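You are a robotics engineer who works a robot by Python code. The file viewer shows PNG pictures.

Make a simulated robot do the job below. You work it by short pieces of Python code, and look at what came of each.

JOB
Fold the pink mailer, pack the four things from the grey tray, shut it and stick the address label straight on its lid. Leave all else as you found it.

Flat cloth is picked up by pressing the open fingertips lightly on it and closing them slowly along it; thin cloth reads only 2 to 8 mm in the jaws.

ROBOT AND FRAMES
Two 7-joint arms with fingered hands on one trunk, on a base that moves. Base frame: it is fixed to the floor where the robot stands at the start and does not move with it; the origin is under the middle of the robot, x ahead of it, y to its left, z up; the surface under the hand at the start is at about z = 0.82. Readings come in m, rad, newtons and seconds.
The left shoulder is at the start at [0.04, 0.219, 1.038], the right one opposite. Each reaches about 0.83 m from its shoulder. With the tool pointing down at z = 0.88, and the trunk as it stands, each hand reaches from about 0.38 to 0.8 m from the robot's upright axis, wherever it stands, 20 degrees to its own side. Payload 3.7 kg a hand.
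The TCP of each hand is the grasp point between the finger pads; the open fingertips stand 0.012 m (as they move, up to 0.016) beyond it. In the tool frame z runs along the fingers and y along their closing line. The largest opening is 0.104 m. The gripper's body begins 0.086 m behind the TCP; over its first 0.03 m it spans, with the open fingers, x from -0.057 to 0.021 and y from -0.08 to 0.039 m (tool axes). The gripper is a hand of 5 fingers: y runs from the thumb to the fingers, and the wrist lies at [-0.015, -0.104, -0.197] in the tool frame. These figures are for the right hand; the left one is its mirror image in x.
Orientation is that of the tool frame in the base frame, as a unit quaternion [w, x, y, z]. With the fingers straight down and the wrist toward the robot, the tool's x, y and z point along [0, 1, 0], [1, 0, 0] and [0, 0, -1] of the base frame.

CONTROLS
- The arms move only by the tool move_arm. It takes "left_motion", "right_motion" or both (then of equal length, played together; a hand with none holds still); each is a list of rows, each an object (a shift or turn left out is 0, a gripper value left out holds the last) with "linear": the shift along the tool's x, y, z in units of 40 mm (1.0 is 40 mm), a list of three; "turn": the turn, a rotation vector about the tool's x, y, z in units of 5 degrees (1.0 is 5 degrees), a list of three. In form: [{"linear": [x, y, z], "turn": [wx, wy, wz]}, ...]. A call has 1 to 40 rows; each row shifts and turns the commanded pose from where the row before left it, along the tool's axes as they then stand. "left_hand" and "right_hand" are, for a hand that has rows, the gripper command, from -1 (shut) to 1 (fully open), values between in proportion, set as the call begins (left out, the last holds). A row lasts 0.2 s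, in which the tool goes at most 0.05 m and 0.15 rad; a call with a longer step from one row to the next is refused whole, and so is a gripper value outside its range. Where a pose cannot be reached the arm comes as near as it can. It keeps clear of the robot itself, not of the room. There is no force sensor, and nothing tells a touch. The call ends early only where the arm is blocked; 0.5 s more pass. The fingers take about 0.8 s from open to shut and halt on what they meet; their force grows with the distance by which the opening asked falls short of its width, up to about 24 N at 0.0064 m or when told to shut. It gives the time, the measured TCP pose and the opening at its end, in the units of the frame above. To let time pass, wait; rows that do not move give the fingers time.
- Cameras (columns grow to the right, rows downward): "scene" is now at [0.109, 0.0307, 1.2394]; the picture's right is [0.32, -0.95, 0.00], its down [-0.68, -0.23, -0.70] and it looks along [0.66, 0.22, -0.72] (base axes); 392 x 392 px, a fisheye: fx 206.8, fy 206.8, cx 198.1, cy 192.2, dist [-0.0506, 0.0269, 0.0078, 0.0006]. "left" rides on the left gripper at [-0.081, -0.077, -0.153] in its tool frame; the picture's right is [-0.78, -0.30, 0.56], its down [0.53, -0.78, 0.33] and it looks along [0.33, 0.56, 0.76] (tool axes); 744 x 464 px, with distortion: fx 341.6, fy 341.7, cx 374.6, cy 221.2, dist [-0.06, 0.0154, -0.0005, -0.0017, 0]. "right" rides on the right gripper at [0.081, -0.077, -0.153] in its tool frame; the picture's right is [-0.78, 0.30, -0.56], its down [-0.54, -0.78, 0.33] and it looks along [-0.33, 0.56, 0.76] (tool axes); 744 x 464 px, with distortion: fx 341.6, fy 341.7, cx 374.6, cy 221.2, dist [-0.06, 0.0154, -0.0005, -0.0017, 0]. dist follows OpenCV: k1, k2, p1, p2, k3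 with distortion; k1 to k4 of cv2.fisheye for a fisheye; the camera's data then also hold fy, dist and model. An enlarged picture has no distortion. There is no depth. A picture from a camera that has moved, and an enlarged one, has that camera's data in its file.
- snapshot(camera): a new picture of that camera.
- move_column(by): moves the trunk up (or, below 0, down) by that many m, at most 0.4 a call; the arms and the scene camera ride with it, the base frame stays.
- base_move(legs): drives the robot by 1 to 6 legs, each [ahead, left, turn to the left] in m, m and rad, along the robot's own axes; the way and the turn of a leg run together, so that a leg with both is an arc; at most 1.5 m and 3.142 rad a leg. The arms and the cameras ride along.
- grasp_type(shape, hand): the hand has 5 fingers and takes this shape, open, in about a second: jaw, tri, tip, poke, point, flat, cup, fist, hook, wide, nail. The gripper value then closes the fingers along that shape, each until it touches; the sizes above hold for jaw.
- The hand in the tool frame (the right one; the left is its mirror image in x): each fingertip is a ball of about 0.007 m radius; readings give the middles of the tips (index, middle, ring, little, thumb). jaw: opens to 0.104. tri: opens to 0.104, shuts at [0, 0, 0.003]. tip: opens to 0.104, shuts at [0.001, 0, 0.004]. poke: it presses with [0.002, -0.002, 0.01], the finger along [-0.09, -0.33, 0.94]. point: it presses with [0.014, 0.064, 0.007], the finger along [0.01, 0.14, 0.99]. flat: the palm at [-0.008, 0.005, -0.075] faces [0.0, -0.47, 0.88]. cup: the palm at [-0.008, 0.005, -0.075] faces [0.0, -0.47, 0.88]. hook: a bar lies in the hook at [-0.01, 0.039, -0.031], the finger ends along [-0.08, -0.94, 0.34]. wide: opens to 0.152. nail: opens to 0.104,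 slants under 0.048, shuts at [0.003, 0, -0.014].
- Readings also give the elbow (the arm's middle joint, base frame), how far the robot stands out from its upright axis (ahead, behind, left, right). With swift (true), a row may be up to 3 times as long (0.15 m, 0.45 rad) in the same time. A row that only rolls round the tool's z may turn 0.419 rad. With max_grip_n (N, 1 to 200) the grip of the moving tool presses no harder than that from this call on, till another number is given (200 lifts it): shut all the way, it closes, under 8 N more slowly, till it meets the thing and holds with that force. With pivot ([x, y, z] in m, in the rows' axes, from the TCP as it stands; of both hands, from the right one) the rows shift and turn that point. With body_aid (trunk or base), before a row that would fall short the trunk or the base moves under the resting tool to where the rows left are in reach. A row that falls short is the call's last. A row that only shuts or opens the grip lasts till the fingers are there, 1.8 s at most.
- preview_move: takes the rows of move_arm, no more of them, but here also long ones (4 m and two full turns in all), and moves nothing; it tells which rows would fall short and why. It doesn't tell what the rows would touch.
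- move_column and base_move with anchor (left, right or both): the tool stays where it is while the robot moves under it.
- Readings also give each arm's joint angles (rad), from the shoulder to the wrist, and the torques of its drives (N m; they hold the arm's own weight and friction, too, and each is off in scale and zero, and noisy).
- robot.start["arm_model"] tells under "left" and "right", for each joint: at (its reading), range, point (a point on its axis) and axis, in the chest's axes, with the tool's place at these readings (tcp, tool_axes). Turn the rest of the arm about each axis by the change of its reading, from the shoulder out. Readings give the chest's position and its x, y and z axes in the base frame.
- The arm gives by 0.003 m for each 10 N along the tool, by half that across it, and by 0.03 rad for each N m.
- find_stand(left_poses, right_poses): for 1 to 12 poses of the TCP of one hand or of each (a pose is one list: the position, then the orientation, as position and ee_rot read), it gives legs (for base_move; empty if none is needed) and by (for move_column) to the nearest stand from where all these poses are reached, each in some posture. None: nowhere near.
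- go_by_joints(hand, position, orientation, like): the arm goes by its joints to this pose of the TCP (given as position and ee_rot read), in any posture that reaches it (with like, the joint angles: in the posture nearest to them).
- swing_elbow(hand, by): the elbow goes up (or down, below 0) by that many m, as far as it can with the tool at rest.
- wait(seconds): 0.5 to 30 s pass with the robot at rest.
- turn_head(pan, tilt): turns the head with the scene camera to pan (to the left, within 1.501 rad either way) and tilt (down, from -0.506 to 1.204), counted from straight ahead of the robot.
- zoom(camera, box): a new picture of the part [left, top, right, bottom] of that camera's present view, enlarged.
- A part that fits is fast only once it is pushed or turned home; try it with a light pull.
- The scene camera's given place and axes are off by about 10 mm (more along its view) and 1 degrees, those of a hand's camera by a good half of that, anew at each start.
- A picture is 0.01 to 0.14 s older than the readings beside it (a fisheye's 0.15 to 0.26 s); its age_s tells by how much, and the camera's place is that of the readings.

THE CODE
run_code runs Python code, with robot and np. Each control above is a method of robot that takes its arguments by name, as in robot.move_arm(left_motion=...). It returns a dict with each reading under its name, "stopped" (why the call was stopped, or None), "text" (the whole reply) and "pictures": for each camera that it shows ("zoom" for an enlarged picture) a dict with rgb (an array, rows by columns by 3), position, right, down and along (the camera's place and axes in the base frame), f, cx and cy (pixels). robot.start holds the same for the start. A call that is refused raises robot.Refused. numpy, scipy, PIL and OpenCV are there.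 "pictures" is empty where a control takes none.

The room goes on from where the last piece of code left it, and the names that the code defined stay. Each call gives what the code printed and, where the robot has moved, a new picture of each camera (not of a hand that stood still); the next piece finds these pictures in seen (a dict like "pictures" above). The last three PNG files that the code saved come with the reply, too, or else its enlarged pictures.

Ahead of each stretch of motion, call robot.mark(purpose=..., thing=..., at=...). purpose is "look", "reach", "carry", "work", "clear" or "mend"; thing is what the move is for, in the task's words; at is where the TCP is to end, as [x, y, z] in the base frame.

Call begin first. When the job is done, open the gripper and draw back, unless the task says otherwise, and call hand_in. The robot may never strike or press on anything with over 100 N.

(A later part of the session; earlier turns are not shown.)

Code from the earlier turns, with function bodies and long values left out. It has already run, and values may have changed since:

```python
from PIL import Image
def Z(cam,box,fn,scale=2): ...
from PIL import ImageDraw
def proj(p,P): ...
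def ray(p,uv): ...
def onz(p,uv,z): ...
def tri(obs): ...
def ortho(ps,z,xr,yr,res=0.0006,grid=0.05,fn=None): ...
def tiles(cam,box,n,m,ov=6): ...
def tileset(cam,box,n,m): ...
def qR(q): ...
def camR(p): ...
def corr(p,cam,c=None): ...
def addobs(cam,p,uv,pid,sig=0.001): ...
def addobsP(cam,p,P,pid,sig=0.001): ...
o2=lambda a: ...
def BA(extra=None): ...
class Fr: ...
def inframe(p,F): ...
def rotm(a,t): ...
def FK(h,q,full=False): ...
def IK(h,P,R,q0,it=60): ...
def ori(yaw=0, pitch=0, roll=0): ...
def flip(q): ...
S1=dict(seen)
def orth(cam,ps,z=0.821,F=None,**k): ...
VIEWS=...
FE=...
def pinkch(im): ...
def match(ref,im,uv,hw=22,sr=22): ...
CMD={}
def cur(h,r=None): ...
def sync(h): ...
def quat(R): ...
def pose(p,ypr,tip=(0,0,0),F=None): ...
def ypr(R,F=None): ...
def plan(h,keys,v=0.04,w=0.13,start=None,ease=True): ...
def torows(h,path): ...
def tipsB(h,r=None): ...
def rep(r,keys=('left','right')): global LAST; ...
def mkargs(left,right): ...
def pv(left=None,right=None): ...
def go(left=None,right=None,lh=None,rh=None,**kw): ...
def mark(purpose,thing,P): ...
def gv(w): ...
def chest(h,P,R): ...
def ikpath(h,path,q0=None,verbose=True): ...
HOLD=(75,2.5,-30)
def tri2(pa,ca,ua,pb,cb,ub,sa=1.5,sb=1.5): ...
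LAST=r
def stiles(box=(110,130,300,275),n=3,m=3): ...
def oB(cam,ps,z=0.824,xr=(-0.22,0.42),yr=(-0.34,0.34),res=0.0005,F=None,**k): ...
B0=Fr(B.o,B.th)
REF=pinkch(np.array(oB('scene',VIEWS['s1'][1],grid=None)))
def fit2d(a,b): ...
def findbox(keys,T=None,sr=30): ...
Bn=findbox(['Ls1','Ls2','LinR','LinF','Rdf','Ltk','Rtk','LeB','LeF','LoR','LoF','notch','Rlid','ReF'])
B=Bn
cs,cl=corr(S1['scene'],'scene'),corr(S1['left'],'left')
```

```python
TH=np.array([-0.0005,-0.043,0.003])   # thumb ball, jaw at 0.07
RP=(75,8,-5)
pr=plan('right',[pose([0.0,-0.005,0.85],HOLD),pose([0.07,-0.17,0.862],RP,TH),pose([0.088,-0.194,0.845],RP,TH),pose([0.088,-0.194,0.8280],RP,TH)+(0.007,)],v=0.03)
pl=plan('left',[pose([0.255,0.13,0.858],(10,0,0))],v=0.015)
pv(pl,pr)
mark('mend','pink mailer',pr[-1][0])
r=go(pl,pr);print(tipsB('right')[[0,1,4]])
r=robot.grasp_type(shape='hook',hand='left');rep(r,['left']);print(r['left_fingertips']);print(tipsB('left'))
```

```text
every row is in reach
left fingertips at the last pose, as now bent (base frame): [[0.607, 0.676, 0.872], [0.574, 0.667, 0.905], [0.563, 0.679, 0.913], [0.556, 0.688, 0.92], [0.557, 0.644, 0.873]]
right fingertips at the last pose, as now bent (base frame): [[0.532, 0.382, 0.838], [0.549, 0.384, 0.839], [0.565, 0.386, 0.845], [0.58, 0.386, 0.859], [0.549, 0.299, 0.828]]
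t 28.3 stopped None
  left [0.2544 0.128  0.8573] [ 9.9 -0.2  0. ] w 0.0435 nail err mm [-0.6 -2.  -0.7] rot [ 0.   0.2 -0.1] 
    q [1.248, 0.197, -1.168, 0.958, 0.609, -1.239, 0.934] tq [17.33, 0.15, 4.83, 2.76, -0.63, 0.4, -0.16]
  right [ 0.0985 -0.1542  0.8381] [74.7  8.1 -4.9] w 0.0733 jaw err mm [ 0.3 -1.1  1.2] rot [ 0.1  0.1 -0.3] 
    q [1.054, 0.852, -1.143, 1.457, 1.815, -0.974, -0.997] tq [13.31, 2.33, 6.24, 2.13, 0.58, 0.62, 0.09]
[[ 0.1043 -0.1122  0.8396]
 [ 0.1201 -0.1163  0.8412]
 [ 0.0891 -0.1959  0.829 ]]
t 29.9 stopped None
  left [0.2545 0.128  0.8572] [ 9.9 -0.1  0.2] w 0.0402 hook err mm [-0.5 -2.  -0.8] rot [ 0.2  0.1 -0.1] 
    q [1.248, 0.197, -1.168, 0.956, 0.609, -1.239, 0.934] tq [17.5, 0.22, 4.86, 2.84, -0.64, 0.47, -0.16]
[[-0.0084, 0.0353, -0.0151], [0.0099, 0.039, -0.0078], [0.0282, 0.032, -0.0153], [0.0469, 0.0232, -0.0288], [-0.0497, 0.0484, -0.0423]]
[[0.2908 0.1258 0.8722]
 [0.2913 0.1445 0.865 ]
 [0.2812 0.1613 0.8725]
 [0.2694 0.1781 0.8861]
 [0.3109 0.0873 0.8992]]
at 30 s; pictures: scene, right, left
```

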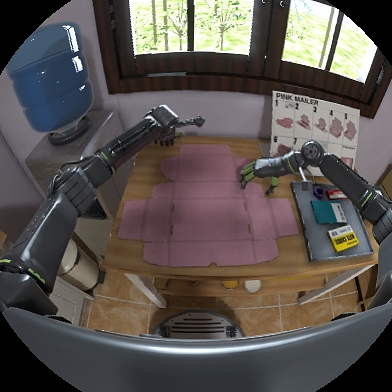

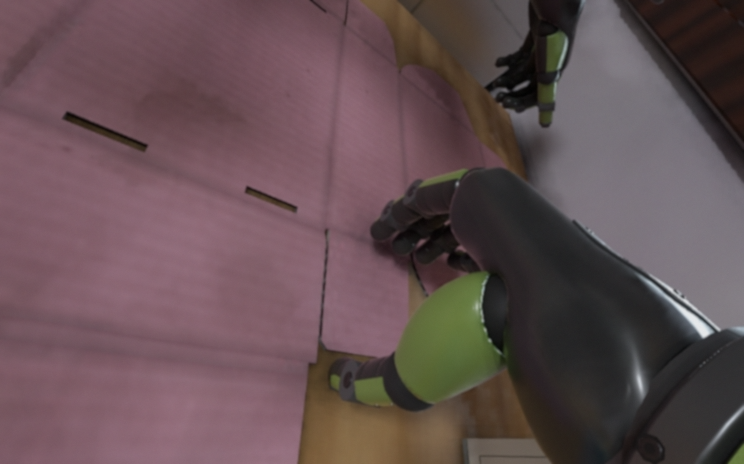

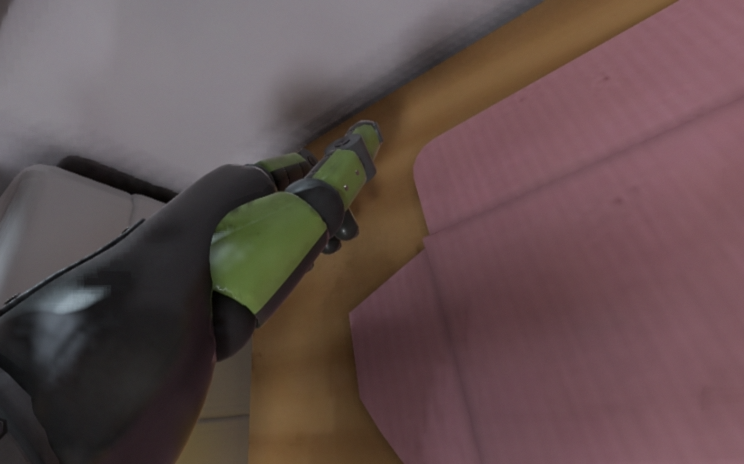

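```python
pa=Z('right',[470,0,600,135],'a.png',1.5);pb=Z('left',[200,110,400,360],'b.png',1.5);pc=Z('scene',[140,105,210,160],'c.png',2.5)
print(proj(corr(pa,'right'),B.w(tipsB('left')))*1.5)
```

```text
[[418.2615 530.5026]
 [379.336  500.359 ]
 [371.9203 418.0754]
 [381.3345 314.2922]
 [601.2534 614.9395]]
at 30 s; pictures: a.png, b.png, c.png
```

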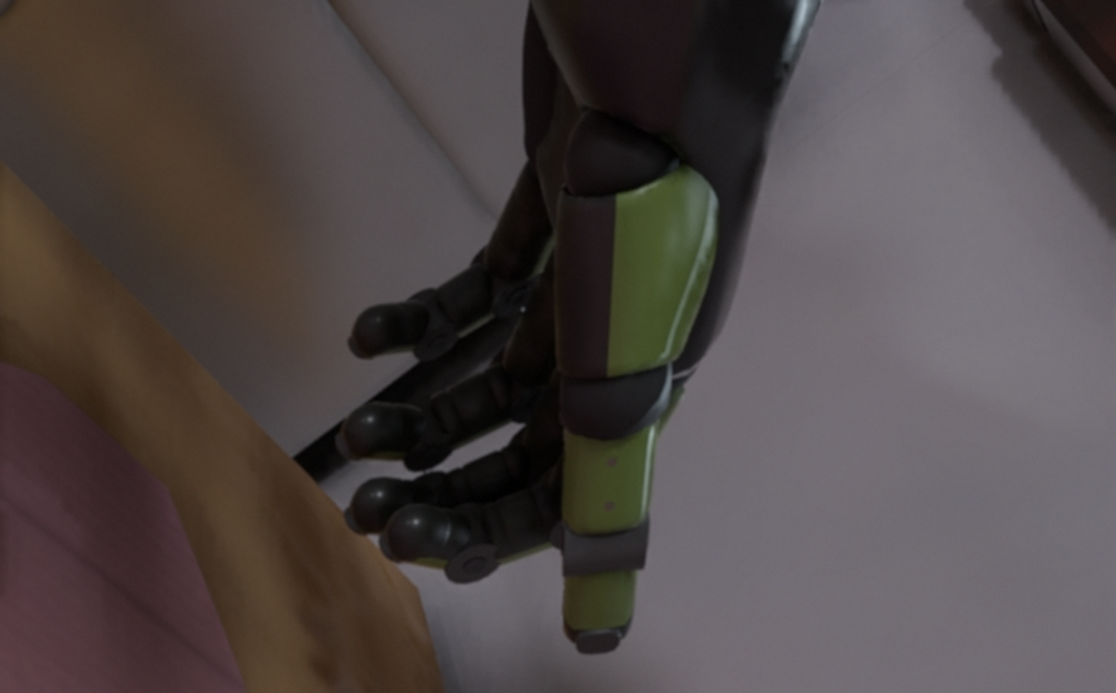

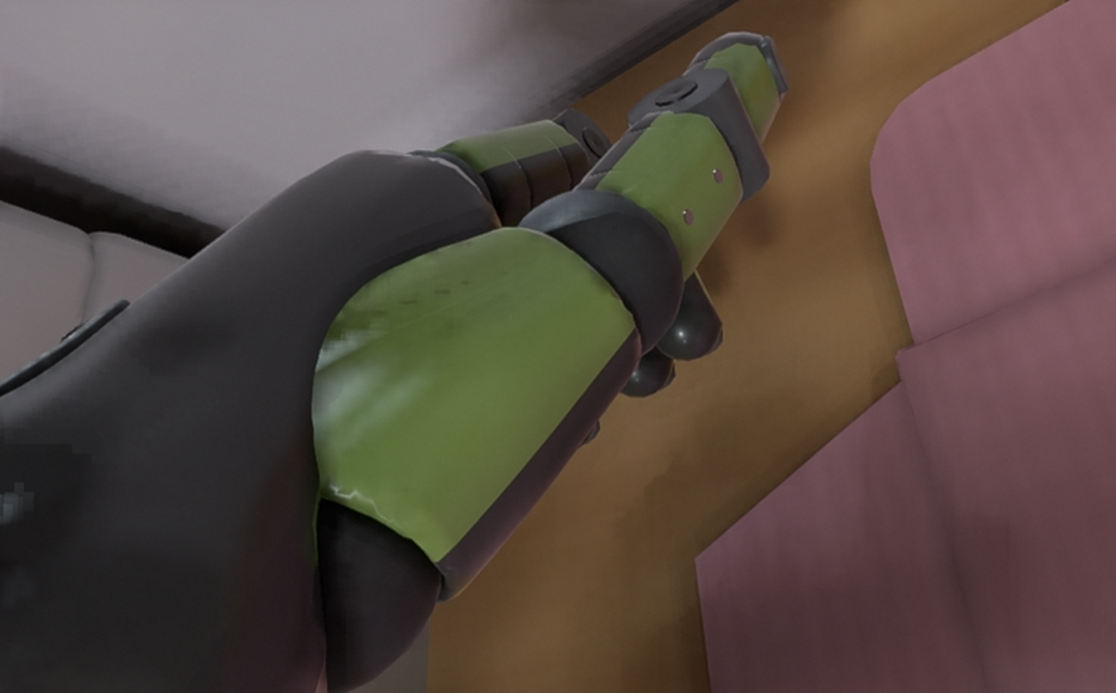

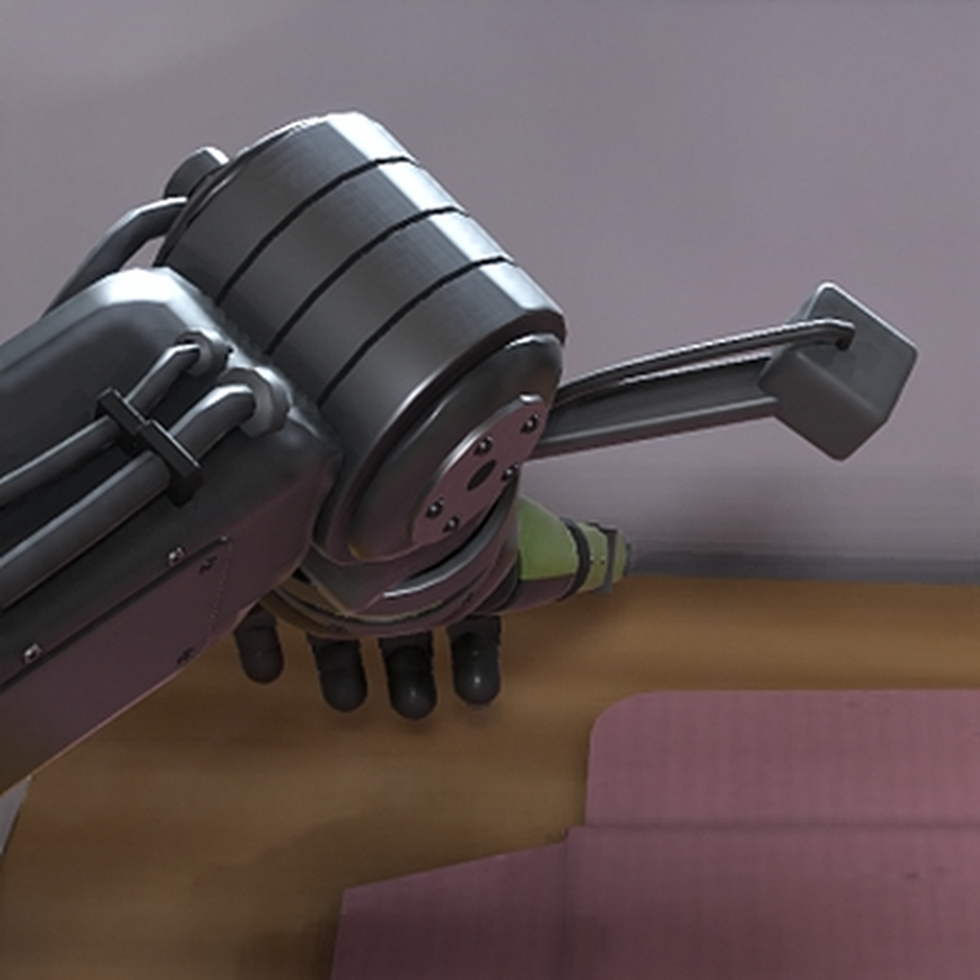

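```python
P,R=cur('left')
for n,a,b in[('th MCP',(615,400),(600,270)),('th CMC',(612,165),(345,580)),('th IP',(606,550),(700,135))]:
    X,e=tri2(pa,'right',a,pb,'left',b);print(n,R.T@(X-P),np.round(e,4))
ZM=0.8225
ANG=dict(front=0,back=0,lid=0,tuck=0,dL=0,dR=0,eFL=0,eFR=0,eBL=0,eBR=0,oL=0,sL=0,iL=0,oR=0,sR=0,iR=0)
def panels(A=None,**kw):
    A=dict(A or ANG);A.update(kw);out={}
    # a panel: origin, u (away from its hinge), v (along the hinge), n (inner normal), polygon in (u,v)
    def child(o,u,v,n,ang):
        a=np.radians(ang);return o,u*np.cos(a)+n*np.sin(a),v,n*np.cos(a)-u*np.sin(a)
    X,Y,Zz=np.eye(3);O=np.array([0,0,ZM]);rect=lambda L,w,w2=None:[(0,-w),(L,-(w2 or w)),(L,w2 or w),(0,w)]
    out['floor']=(O,X,Y,Zz,[(-.074,-.117),(.074,-.117),(.074,.117),(-.074,.117)])
    for nm,s in(('front',-1),('back',1)):
        f=child(O+s*.074*X,s*X,Y,Zz,A[nm]);out[nm]=f+(rect(.072,.113),)
        for sd,t in(('L',1),('R',-1)):
            k='e'+nm[0].upper()+sd;out[k]=child(f[0]+t*.113*Y,t*Y,f[1],f[3],A[k])+([(0,.003),(.066,.003),(.069,.006),(.069,.055),(.045,.067),(0,.070)],)
    b=out['back'];l=child(b[0]+.072*b[1],b[1],Y,b[3],A['lid']);out['lid']=l+(rect(.143,.105),)
    out['tuck']=child(l[0]+.143*l[1],l[1],Y,l[3],A['tuck'])+([(0,-.099),(.052,-.099),(.063,-.093),(.067,-.081),(.067,.081),(.063,.093),(.052,.099),(0,.099)],)
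    for sd,t in(('L',1),('R',-1)):
        out['d'+sd]=child(l[0]+t*.105*Y,t*Y,l[1],l[3],A['d'+sd])+([(0,.003),(.016,.008),(.034,.022),(.05,.042),(.063,.063),(.063,.115),(0,.137)],)
        o=child(O+t*.117*Y,t*Y,X,Zz,A['o'+sd]);out['o'+sd]=o+(rect(.0725,.075),)
        s=child(o[0]+.0725*o[1],o[1],X,o[3],A['s'+sd]);out['s'+sd]=s+(rect(.007,.072),)
        out['i'+sd]=child(s[0]+.007*s[1],s[1],X,s[3],A['i'+sd])+(rect(.070,.071,.068),)
    return out
def pverts(p): return np.array([p[0]+a*p[1]+b*p[2] for a,b in p[4]])
def pdist(p,X):
    d=X-p[0];q=np.stack([d@p[1],d@p[2]],1);h=d@p[3];V=np.array(p[4]);E=np.roll(V,-1,0)-V
    w=q[:,None]-V[None];t=np.clip((w*E).sum(2)/(E*E).sum(1),0,1);de=np.linalg.norm(w-t[...,None]*E,axis=2).min(1)
    cr=E[None,:,0]*w[...,1]-E[None,:,1]*w[...,0];ins=(cr>=0).all(1)|(cr<=0).all(1)
    return np.hypot(np.where(ins,0,de),h)-0.0015
MCP=np.array([[.008,.022,-.078],[-.009,.024,-.079],[-.026,.020,-.080],[-.042,.012,-.083]]);CMC=np.array([.004,-.032,-.098])
FL=[(.043,.026,.019),(.046,.029,.019),(.043,.027,.019),(.035,.022,.018)]
def chain(a,b,L,bulge,k):
    D=np.linalg.norm(b-a);ts=np.linspace(0,1.9,60)
    xy=np.array([[L[0]+L[1]*np.cos(t)+L[2]*np.cos(t*(1+k)),L[1]*np.sin(t)+L[2]*np.sin(t*(1+k))] for t in ts]);i=np.abs(np.linalg.norm(xy,axis=1)-D).argmin();t=ts[i];ph=np.arctan2(xy[i,1],xy[i,0])
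    e1=(b-a)/D;e2=bulge-e1*(bulge@e1);e2/=np.linalg.norm(e2);dr=lambda an:e1*np.cos(an)+e2*np.sin(an)
    j1=a+L[0]*dr(ph);j2=j1+L[1]*dr(ph-t);return [a,j1,j2,b]
def handmodel(h,tips):
    tips=np.array(tips,float).copy();m=-1 if h=='left' else 1;tips[:,0]*=m;S=[]
    def seg(a,b,ra,rb,nm):
        n=max(2,int(np.linalg.norm(b-a)/.005)+1)
        for t in np.linspace(0,1,n): S.append((a+(b-a)*t,ra+(rb-ra)*t,nm))
    for i,nm in enumerate(['index','middle','ring','little']):
        j=chain(MCP[i],tips[i],FL[i],np.array([0,1,.4]),0.8);seg(j[0],j[1],.011,.0095,nm+'P');seg(j[1],j[2],.009,.0085,nm+'M');seg(j[2],j[3],.008,.007,nm)
        seg(np.array([MCP[i][0]*.7-.005,-.04,-.118]),MCP[i]+[0,-.002,-.006],.018,.014,'palm')
    j=chain(CMC,tips[4],(.047,.033,.025),np.array([0,-1,0.]),2.0);seg(j[0],j[1],.019,.0135,'thumbP');seg(j[1],j[2],.010,.0105,'thumbM');seg(j[2],j[3],.008,.007,'thumb')
    seg(np.array([-.015,-.045,-.12]),np.array([-.015,-.104,-.197]),.034,.052,'wrist');seg(np.array([0,-.07,-.15]),np.array([.085,-.083,-.162]),.008,.008,'boom');S.append((np.array([.085,-.083,-.162]),.02,'cam'))
    X=np.array([s[0] for s in S]);X[:,0]*=m;return X,np.array([s[1] for s in S]),[s[2] for s in S]
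def clear(hm,ps,pan,lim=0.008,F=None,skip=()):
    F=F or B;X=F.l(ps[0]+hm[0]@ps[1].T);o={}
    for k,p in pan.items():
        if k in skip: continue
        d=pdist(p,X)-hm[1]
        for i in np.where(d<lim)[0]:
            key=hm[2][i]+'/'+k;o[key]=min(o.get(key,1),d[i])
    return ' '.join('%s:%.0f'%(k,v*1000) for k,v in sorted(o.items(),key=lambda kv:kv[1])[:7])
def overlay(cam,p,fn,pan=None,scale=2.5,hands=(),F=None):
    F=F or B;im=Image.fromarray(p['rgb']).resize((int(p['rgb'].shape[1]*scale),int(p['rgb'].shape[0]*scale)),Image.LANCZOS);d=ImageDraw.Draw(im);pc=corr(p,cam)
    for k,q in (pan or panels()).items():
        V=pverts(q);V=np.vstack([V,V[:1]]);V=np.vstack([np.linspace(a,b,6) for a,b in zip(V[:-1],V[1:])]);uv=(proj(pc,F.w(V))+.5)*scale;d.line([tuple(x) for x in uv],fill=(0,255,255),width=1)
    for h in hands:
        X,r_,n=handmodel(h,LAST[h+'_fingertips']);P,R=cur(h);W=P+X@R.T;uv=proj(pc,W)*scale;rr=r_/((W-pc['position'])@pc['along'])*p['f']*scale
        for (u,v),a in list(zip(uv,rr))[::2]:
            if a>0 and a<500: d.ellipse([u-a,v-a,u+a,v+a],outline=(255,255,0))
    im.save(fn)
overlay('right',pa,'a.png',scale=1.5,hands=['left'])
p=robot.zoom(camera='scene',box=[110,110,320,280])['pictures']['zoom'];overlay('scene',p,'b.png',hands=['left','right'])
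```

```text
th MCP [-0.0284  0.0105 -0.0688] [0.0002 0.0002]
th CMC [-0.0041 -0.0236 -0.0906] [0.0005 0.0005]
th IP [-0.041   0.0391 -0.0504] [0.0001 0.0001]
at 30 s; pictures: a.png, b.png
```

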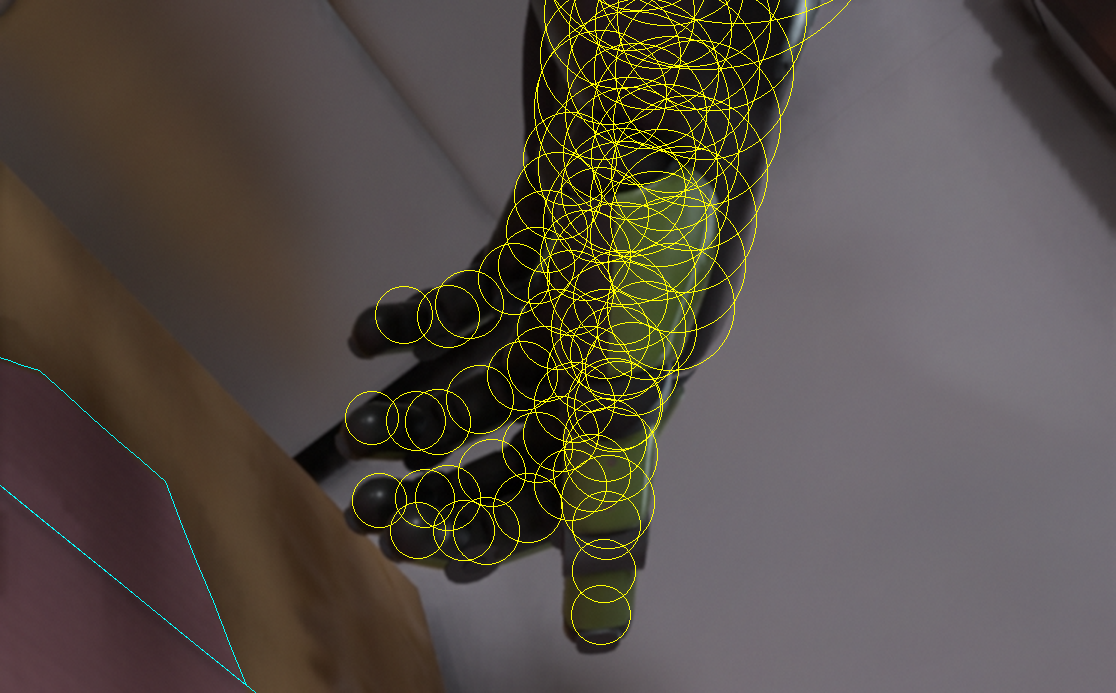

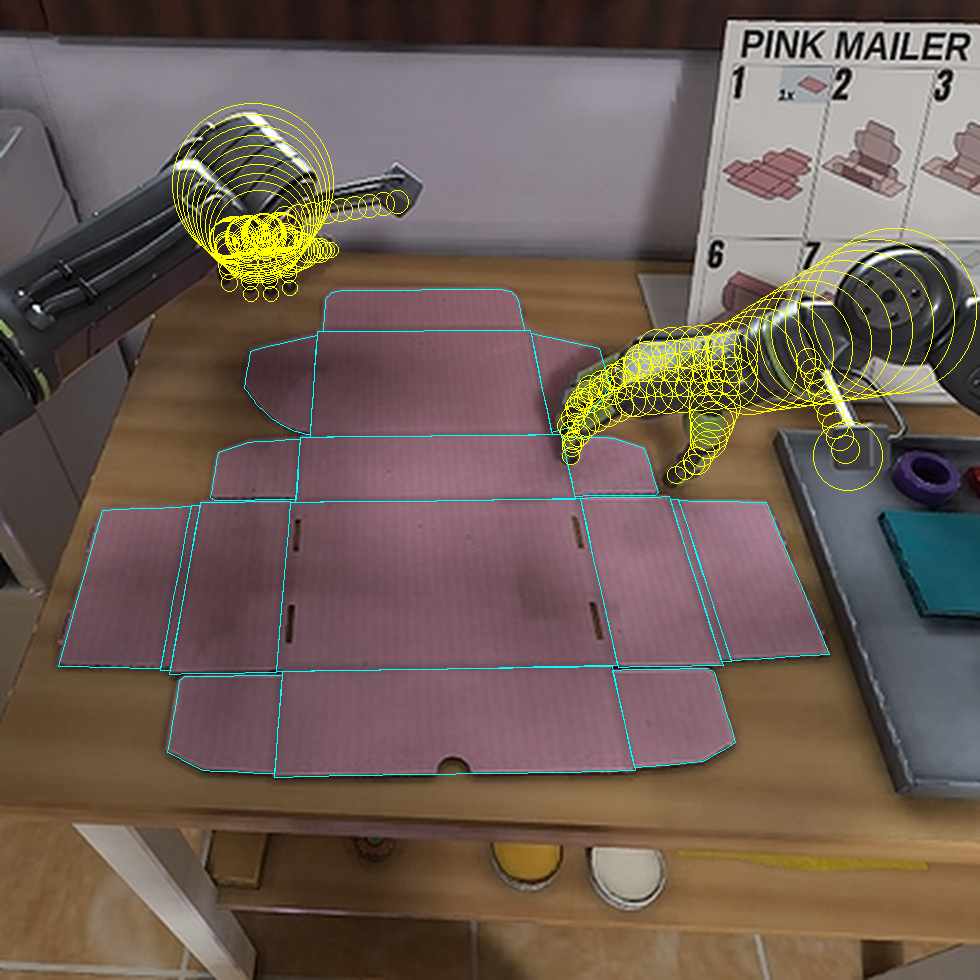

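```python
CMC=np.array([.004,-.027,-.094])
import inspect
_chain=chain
def chain(a,b,L,bulge,k):
    if k==2.0: L=(.047,.032,.022)
    return _chain(a,b,L,bulge,k)
HOOK=np.array(LAST['left_fingertips']);hmH=handmodel('left',HOOK)
def lidpose(th,yaw,pitch,roll=0,u=0.18,y=0.148):
    a=np.radians(th);c=np.array([.074+u*np.cos(a)+.0085*np.sin(a),y,ZM+u*np.sin(a)-.0085*np.cos(a)]);return pose(c,(yaw,pitch,roll),HOOK[0])
for yaw,pm in[(15,0),(25,0),(15,20),(15,45)]:
    print('yaw',yaw,'pm',pm)
    for th in(0,20,40,60,80,100,115):
        print('  ',th,clear(hmH,lidpose(th,yaw,pm*th/115),panels(back=th)))
```

```text
yaw 15 pm 0
   0 index/dL:-8 indexM/dL:-7 middleM/dL:-2 middle/dL:-1 ring/dL:8
   20 index/dL:-4 indexM/dL:-3 middleM/dL:1 thumb/dL:2 middle/dL:2 thumb/lid:3 ring/dL:7
   40 thumb/lid:-1 thumb/dL:-1 index/dL:0 indexM/dL:2 thumb/tuck:4 middleM/dL:4 middle/dL:5
   60 index/dL:0 thumb/dL:1 thumbM/dL:1 thumb/lid:1 thumbM/lid:2 middle/dL:3 ring/dL:6
   80 index/dL:0 middle/dL:0 thumbM/lid:2 thumbM/dL:3 thumb/lid:5 thumb/dL:5 ring/dL:7
   100 middle/dL:-2 index/dL:-0 ring/dL:7
   115 middle/dL:-4 index/dL:-0 ring/dL:6
yaw 25 pm 0
   0 index/dL:-8 indexM/dL:-7 middleM/dL:-4 middle/dL:-3 ring/dL:6
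   20 index/dL:-4 indexM/dL:-4 middleM/dL:-2 middle/dL:-0 ring/dL:3 thumb/dL:5 thumb/lid:5
   40 index/dL:0 middleM/dL:1 indexM/dL:1 middle/dL:2 thumb/dL:3 thumb/lid:3 ring/dL:4
   60 middle/dL:-0 index/dL:0 thumbM/dL:2 thumbM/lid:2 thumb/dL:4 thumb/lid:4 middleM/dL:5
   80 middle/dL:-3 index/dL:0 thumbM/lid:5 thumbM/dL:6 ring/dL:6 middleM/dL:8
   100 middle/dL:-6 index/dL:-0 ring/dL:6 thumbP/tuck:7
   115 middle/dL:-7 index/dL:-0 ring/dL:5 thumbP/tuck:7
yaw 15 pm 20
   0 index/dL:-8 indexM/dL:-7 middleM/dL:-2 middle/dL:-1 ring/dL:8
   20 index/dL:-4 indexM/dL:-4 middleM/dL:0 middle/dL:1 thumb/dL:2 thumb/lid:3 ring/dL:7
   40 thumb/lid:-3 thumb/dL:-2 index/dL:-1 indexM/dL:-0 middleM/dL:3 thumb/tuck:3 middle/dL:3
   60 thumb/dL:-3 thumb/lid:-1 index/dL:-0 thumbM/dL:2 middle/dL:3 indexM/dL:4 thumbM/lid:4
   80 thumbM/dL:-2 thumbM/lid:-2 thumb/dL:-1 thumb/lid:-0 index/dL:0 middle/dL:1 thumbM/tuck:4
   100 thumbM/lid:-1 middle/dL:-0 index/dL:-0 thumbM/dL:1 thumb/lid:3 thumb/dL:3 thumbM/tuck:5
   115 middle/dL:-1 index/dL:-0 thumbM/lid:3 thumbM/dL:5 ring/dL:6 thumbM/tuck:7
yaw 15 pm 45
   0 index/dL:-8 indexM/dL:-7 middleM/dL:-2 middle/dL:-1 ring/dL:8
   20 index/dL:-5 indexM/dL:-5 middleM/dL:-1 middle/dL:0 thumb/dL:3 thumb/lid:5 ring/dL:7
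   40 thumb/dL:-3 index/dL:-3 thumb/lid:-2 indexM/dL:-2 middleM/dL:1 middle/dL:2 thumb/tuck:3
   60 thumb/dL:-6 thumb/lid:-4 index/dL:-0 indexM/dL:1 thumb/tuck:2 middle/dL:3 middleM/dL:4
   80 thumb/dL:-7 thumb/lid:-4 thumbM/dL:-0 index/dL:0 thumbM/lid:2 middle/dL:3 thumb/tuck:3
   100 thumb/dL:-7 thumbM/dL:-6 thumb/lid:-4 thumbM/lid:-4 index/dL:-0 thumbM/tuck:2 middle/dL:2
   115 thumbM/dL:-8 thumbM/lid:-7 thumb/dL:-5 thumb/lid:-4 thumbM/tuck:-0 index/dL:-0 middle/dL:1
at 30 s; pictures: none, as the robot has not moved
```

```python
sync('left');sync('right')
TH=np.array(LAST['right_fingertips'][4]);HM=HOOK[1]
LP=(18,0,0);cL=np.array([0.2722,0.14,0])+0.0055*np.array([.94,.335,0])+[0,0,0.828];cR=np.array([0.081,-0.1875,0.828])
pl=plan('left',[pose(cL+[0.009,0.003,0.012],LP,HM),pose(cL+[0.007,0.002,0],LP,HM)+(0.007,),pose(cL,LP,HM)+(0.005,)],v=0.015)
pr=plan('right',[pose(cR+[0.006,-0.006,0],RP,TH),pose(cR,RP,TH)],v=0.004)
n=max(len(pl),len(pr));pr=[CMD['right']]*(n-len(pr))+pr
F1=Fr(B0.w([-0.128,0.155,0]),B0.th-np.radians(2))
N=14;ss=(1-np.cos(np.linspace(0,np.pi,N+1)[1:]))/2*0.6+0.4*np.linspace(0,1,N+1)[1:]
Fs=[Fr(B.o+(F1.o-B.o)*s,B.th+(F1.th-B.th)*s) for s in ss]
pl2=[pose(cL,LP,HM,F) for F in Fs];pr2=[pose(cR,RP,TH,F) for F in Fs]
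pv(pl+pl2,pr+pr2)
mark('work','pink mailer',pr2[-1][0])
r=go(pl+pl2,pr+pr2)
Bold=B;B=F1;print(tipsB('left')[:2],tipsB('right')[4]);print(B0.l(r['left_elbow']))
p=robot.zoom(camera='scene',box=[60,110,290,310])['pictures']['zoom'];overlay('scene',p,'b.png')
```

```text
every row is in reach
left fingertips at the last pose, as now bent (base frame): [[0.441, 0.754, 0.836], [0.434, 0.771, 0.828], [0.418, 0.781, 0.835], [0.399, 0.791, 0.849], [0.478, 0.73, 0.864]]
right fingertips at the last pose, as now bent (base frame): [[0.345, 0.477, 0.836], [0.362, 0.478, 0.838], [0.377, 0.48, 0.843], [0.392, 0.479, 0.857], [0.357, 0.394, 0.826]]
t 34.5 stopped None
  left [0.1237 0.2672 0.8194] [15.2 -0.  -0.3] w 0.0399 hook err mm [ 0.2  1.6 -0.8] rot [-0.2 -0.1 -0.2] 
    q [1.0, 0.789, -1.171, 1.74, 0.585, -1.347, 1.204] tq [13.05, 3.56, 6.49, 2.34, -0.72, 0.19, -0.18]
  right [-0.0408  0.0068  0.8369] [72.8  7.8 -5.4] w 0.0697 jaw err mm [0.5 1.7 0.3] rot [-0.3 -0.3  0.3] 
    q [1.007, 0.773, -1.321, 2.096, 1.075, -0.846, -0.028] tq [9.61, 0.23, 4.75, 3.14, 0.56, 0.74, 0.24]
[[0.2767 0.1244 0.8365]
 [0.276  0.143  0.8293]] [ 0.0816 -0.1872  0.8285]
[-0.1895  0.469   1.0154]
at 34 s; pictures: scene, right, left, b.png
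```

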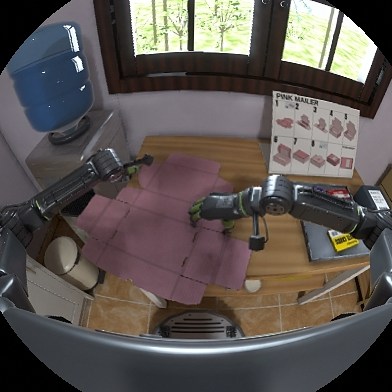

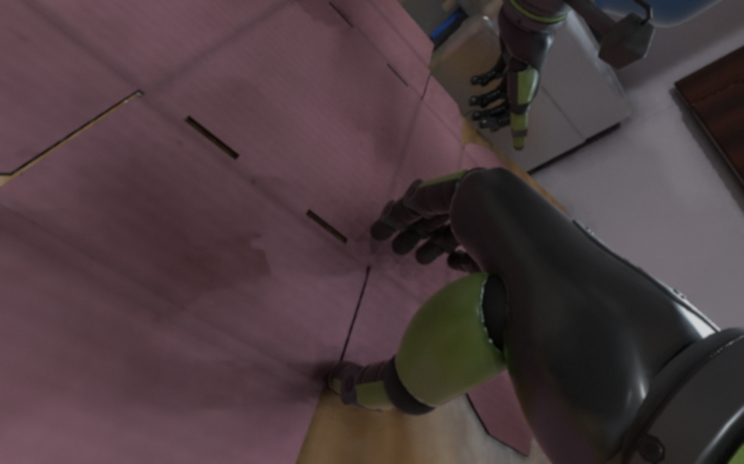

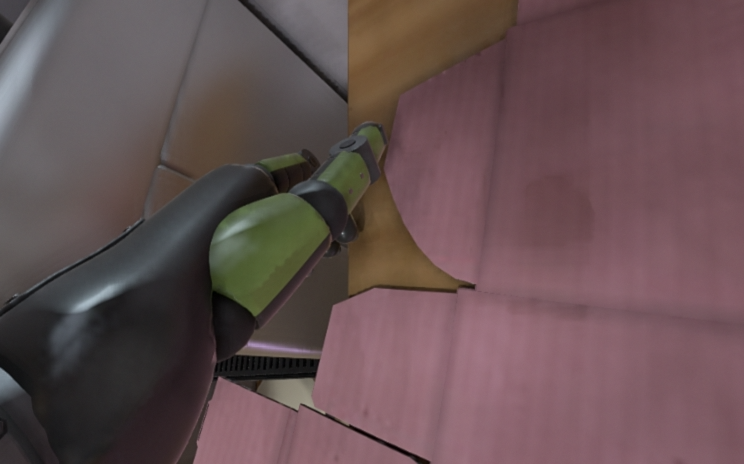

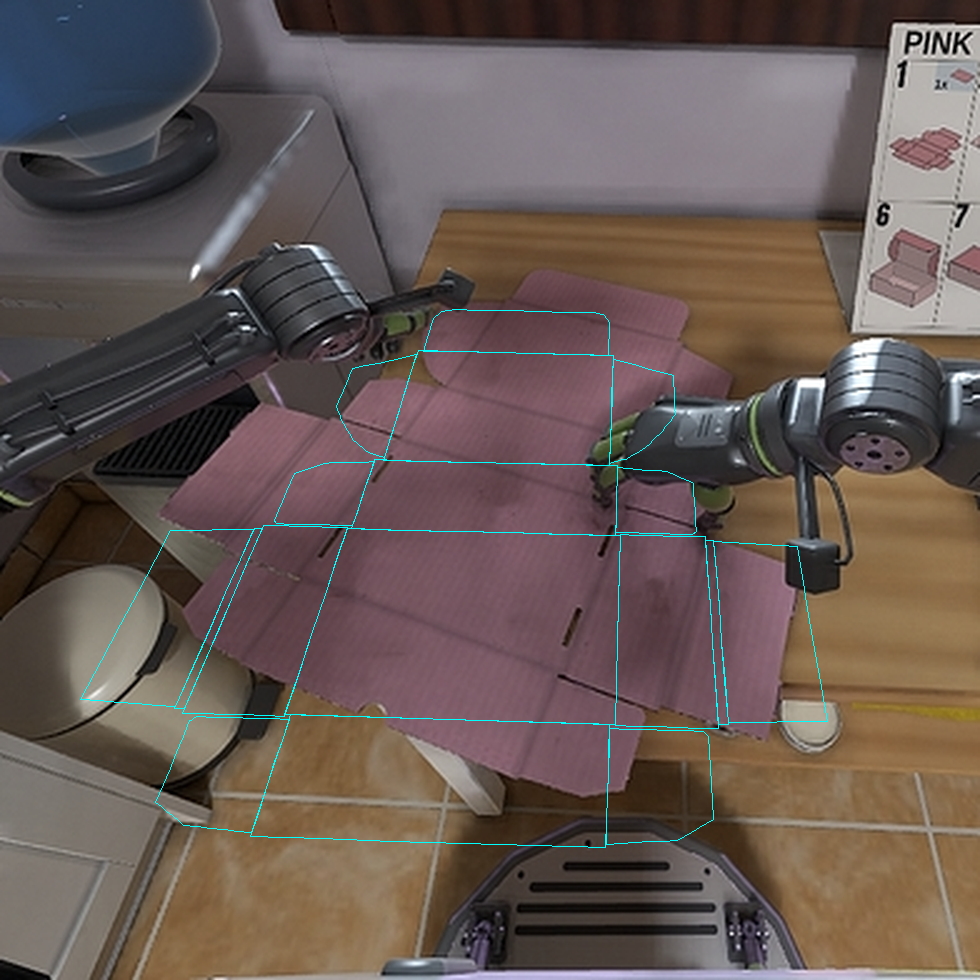

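```python
th=F1.th-np.radians(15);Fg=Fr([0,0,0],th);B=Fr(F1.w([0.081,-0.1875,0])-Fg.w([0.081,-0.1875,0]),th)
T=stiles((70,140,270,310),3,3)
KEYS=['Ls1','Ls2','Rs1','Rs2','LinR','LinF','RinF','Rdf','Ltk','Rtk','LeB','LeF','LoR','LoF','notch','Rlid','ReF']
B=findbox(['Ls1','Ls2','Rs1','Rs2','Rtk','Ltk'],T,40);B=findbox(KEYS,T,20)
print(B0.l(B.o),np.degrees(B.th-B0.th))
oB('scene',T,xr=(-0.25,0.42),yr=(-0.34,0.34),res=0.0006,fn='a.png')
print(tipsB('left')[:2],tipsB('right')[4])
```

```text
shift mm [13.5243 -1.8049] deg -2.5456930684931987 {'Ls1': 0.6, 'Ls2': 0.3, 'Rs1': 0.2, 'Rs2': 0.2, 'Rtk': 0.4, 'Ltk': 0.9}
shift mm [-0.0398  0.2055] deg -0.12876227751552927 {'Ls1': 0.4, 'Ls2': 0.1, 'Rs1': 0.4, 'Rs2': 0.3, 'LinF': 2.4, 'RinF': 0.4, 'Rdf': 0.4, 'Ltk': 0.3, 'Rtk': 0.6, 'LeB': 5.3, 'LeF': 1.3, 'LoR': 0.1, 'LoF': 0.5, 'notch': 0.4, 'Rlid': 0.6, 'ReF': 0.6}
[-0.0638  0.1623  0.    ] -19.674455346008727
[[0.1679 0.174  0.8365]
 [0.1616 0.1915 0.8293]] [ 0.0766 -0.1821  0.8285]
at 34 s; pictures: a.png
```

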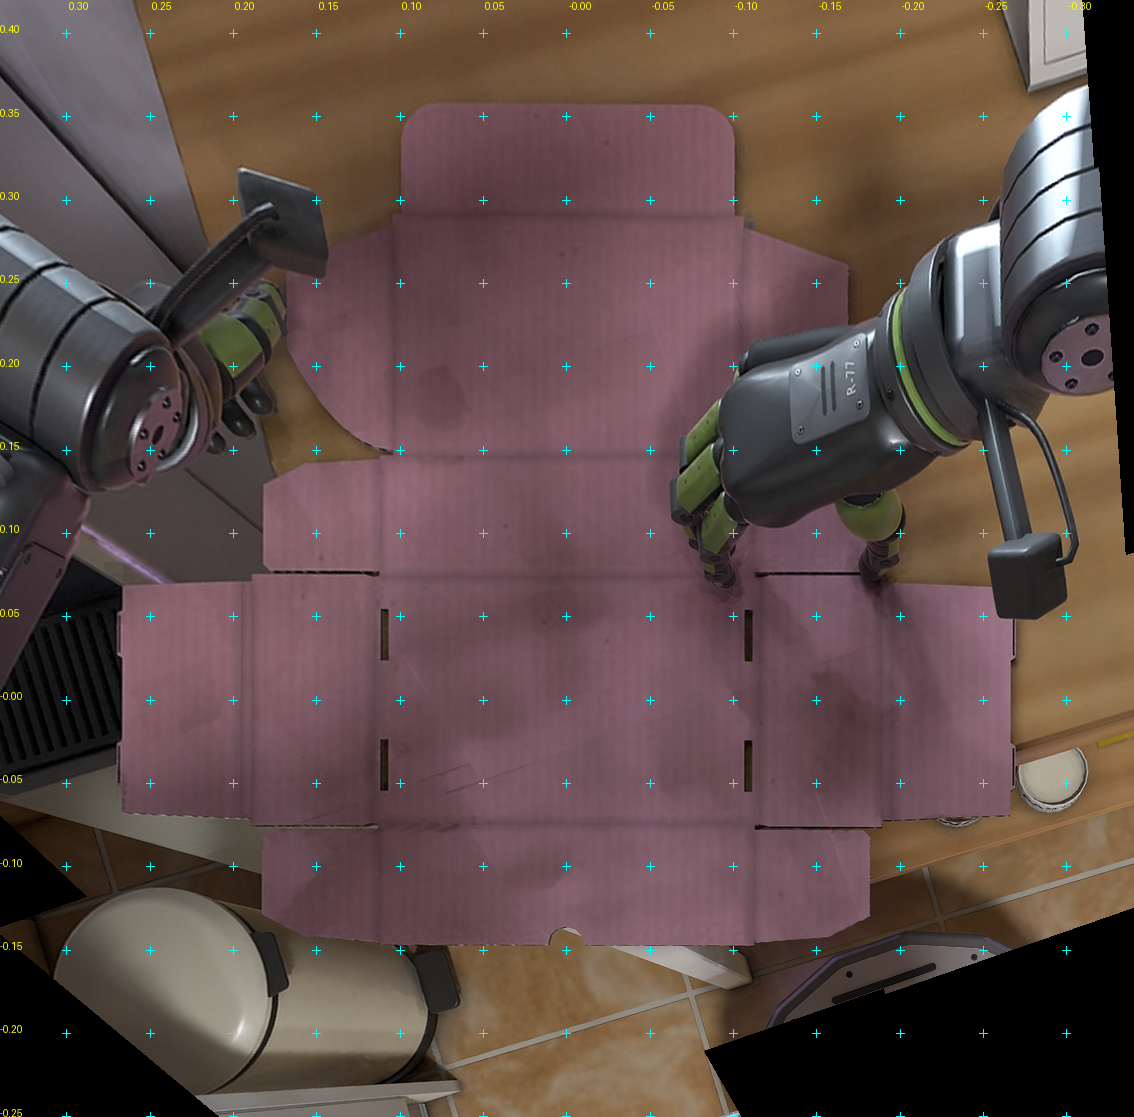

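```python
sync('left');sync('right')
HM=(HOOK[1]+np.array(LAST['left_fingertips'][1]))/2;print(HM,LAST['left_fingertips'])
RL=CMD['left'][1]
def tp(pw,R,tip): return (np.array(pw)-R@np.array(tip),R)
cL=np.array([0.1475,0.150,0.8255]);piv=np.array([0.0766,-0.1821,0.828]);pw0=B.w(piv);pw1=F1.w(piv+[0.0,0.003,0])
pl=plan('left',[tp(B.w([0.159,0.165,0.830]),RL,HM),tp(B.w(cL+[0.009,0.002,0]),RL,HM)+(0.008,),tp(B.w(cL),RL,HM)+(0.006,)],v=0.015)
N=10;ss=(1-np.cos(np.linspace(0,np.pi,N+1)[1:]))/2*0.6+0.4*np.linspace(0,1,N+1)[1:]
Fs=[]
for s in ss:
    th=B.th+(F1.th-B.th)*s;Fs.append(Fr(pw0+(pw1-pw0)*s-Fr([0,0,0],th).w(piv),th))
RR=CMD['right'][1];TH=np.array(LAST['right_fingertips'][4])
pl2=[tp(F.w(cL),RL,HM) for F in Fs];pr=[tp(pw0,RR,TH)]*len(pl)+[tp(F.w(piv),RR,TH) for F in Fs]
pv(pl+pl2,pr)
mark('mend','pink mailer',pl2[-1][0])
r=go(pl+pl2,pr)
B=Fs[-1];print(tipsB('left')[:2],tipsB('right')[4])
p=robot.zoom(camera='scene',box=[60,110,290,310])['pictures']['zoom'];overlay('scene',p,'b.png')
```

```text
[ 0.01    0.0382 -0.0089] [[-0.0079, 0.0324, -0.0171], [0.01, 0.0374, -0.0099], [0.0279, 0.031, -0.0161], [0.0457, 0.0214, -0.0304], [-0.0486, 0.048, -0.0417]]
every row is in reach
left fingertips at the last pose, as now bent (base frame): [[0.315, 0.719, 0.834], [0.308, 0.735, 0.827], [0.292, 0.746, 0.833], [0.274, 0.755, 0.848], [0.352, 0.695, 0.859]]
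right fingertips at the last pose, as now bent (base frame): [[0.337, 0.483, 0.836], [0.354, 0.484, 0.837], [0.37, 0.486, 0.843], [0.385, 0.485, 0.857], [0.351, 0.399, 0.825]]
t 38.4 stopped None
  left [0.0113 0.1322 0.8164] [35.4  0.1 -0.2] w 0.0399 hook err mm [ 0.5  0.5 -0.3] rot [ 0.1 -0.1 -0.1] 
    q [0.824, 1.056, -1.18, 2.229, 0.487, -1.45, 1.429] tq [8.59, 6.56, 5.73, 2.77, -0.64, -0.06, -0.18]
  right [ 0.0656 -0.1358  0.8367] [93.   7.7 -5.3] w 0.0695 jaw err mm [ 0.  -2.5  0.3] rot [-0.1  0.1  0. ] 
    q [0.998, 0.754, -1.323, 2.105, 1.044, -0.859, 0.003] tq [9.41, 0.73, 5.47, 3.23, 0.38, 0.95, 0.28]
[[0.148  0.1315 0.8336]
 [0.1469 0.1511 0.8274]] [ 0.0737 -0.1833  0.8274]
at 38 s; pictures: scene, right, left, b.png
```

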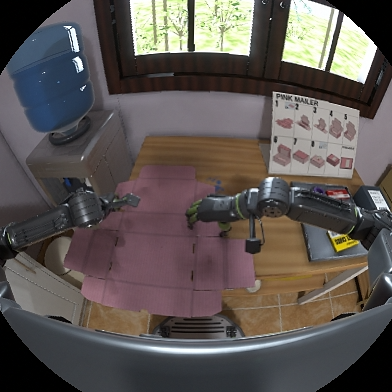

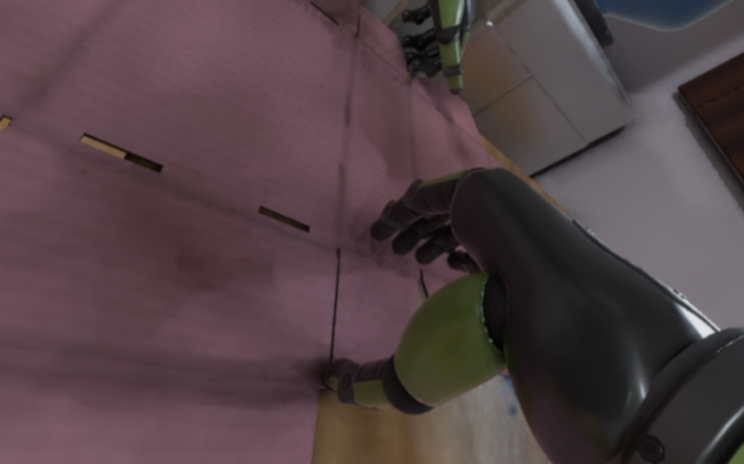

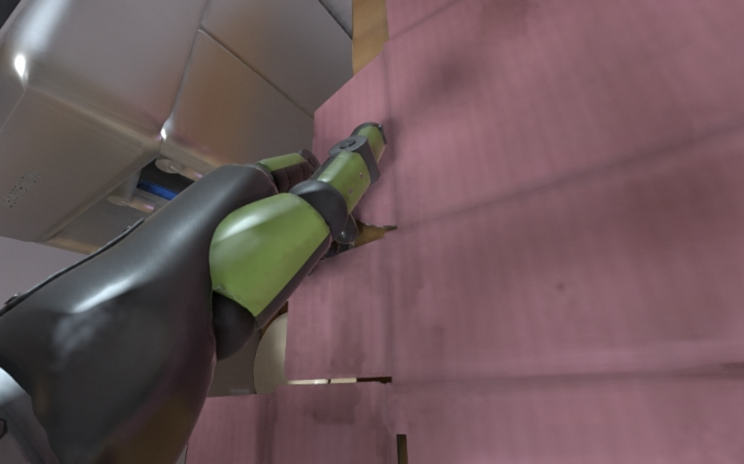

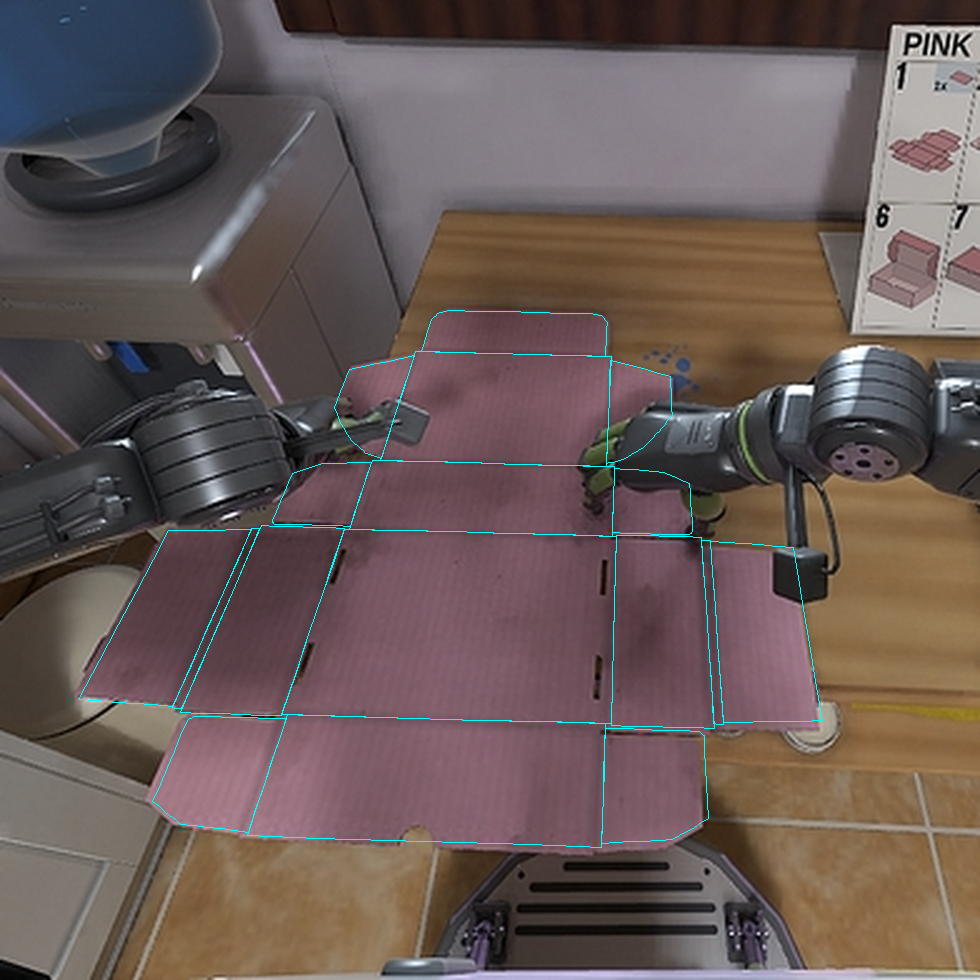

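```python
def drive(tgt,th,**kw):
    x,y,h=LAST['robot x, y, heading'];c=np.array(LAST['chest position']);d=Fr([(x+c[0])/2,(y+c[1])/2,0],h).l([tgt[0],tgt[1],0])[:2];dt=th-h
    if abs(dt)>1e-3: d=np.linalg.solve(np.array([[np.sin(dt),-(1-np.cos(dt))],[1-np.cos(dt),np.sin(dt)]])/dt,d)
    print('leg',d,dt);r=robot.base_move(legs=[[float(d[0]),float(d[1]),float(dt)]],**kw);rep(r);print('chest',B.l(r['chest position']),np.degrees(r['robot x, y, heading'][2]-B.th));sync('left');sync('right');return r
mark('reach','pink mailer lid',cur('left')[0])
r=drive(B.w([-0.465,0.0,0]),B.th,anchor='both')
T=stiles((110,135,290,295),3,3);B=findbox(KEYS,T,20);print(B0.l(B.o),np.degrees(B.th-B0.th))
oB('scene',T,z=0.8205,xr=(-0.2,0.45),yr=(-0.34,0.34),res=0.0006,fn='a.png')
```

```text
leg [-0.1589  0.1302] -0.022915466609111368
t 42.9 stopped None
  left [0.1168 0.1298 0.8161] [18.2 -0.   0. ] w 0.0399 hook err mm [ 2.6  0.9 -0.6] rot [0.2 0.1 0.4] 
    q [1.059, 0.466, -1.222, 1.552, 0.494, -1.473, 1.299] tq [14.32, 1.83, 6.07, 3.35, -0.93, 0.13, -0.08]
  right [ 0.0866 -0.1397  0.8377] [75.1  7.7 -4.9] w 0.0697 jaw err mm [0.7 0.7 1.3] rot [ 0.   0.5 -0.2] 
    q [1.098, 0.749, -1.199, 1.435, 1.735, -0.927, -0.876] tq [13.2, 2.0, 6.02, 2.36, 0.34, 0.91, 0.08]
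chest [-0.4613 -0.0038  1.1358] 0.5108186090918919
shift mm [-3.0372  3.5562] deg 0.004072970990352378 {'Ls1': 0.4, 'Ls2': 1.0, 'Rs1': 0.1, 'Rs2': 0.7, 'LinR': 0.7, 'LinF': 0.5, 'RinF': 0.3, 'Ltk': 0.3, 'Rtk': 0.7, 'LeF': 0.1, 'LoR': 1.1, 'LoF': 0.6, 'notch': 0.2, 'Rlid': 0.6}
[-0.1308  0.1617  0.    ] -1.9959270290096465
at 43 s; pictures: scene, a.png
```

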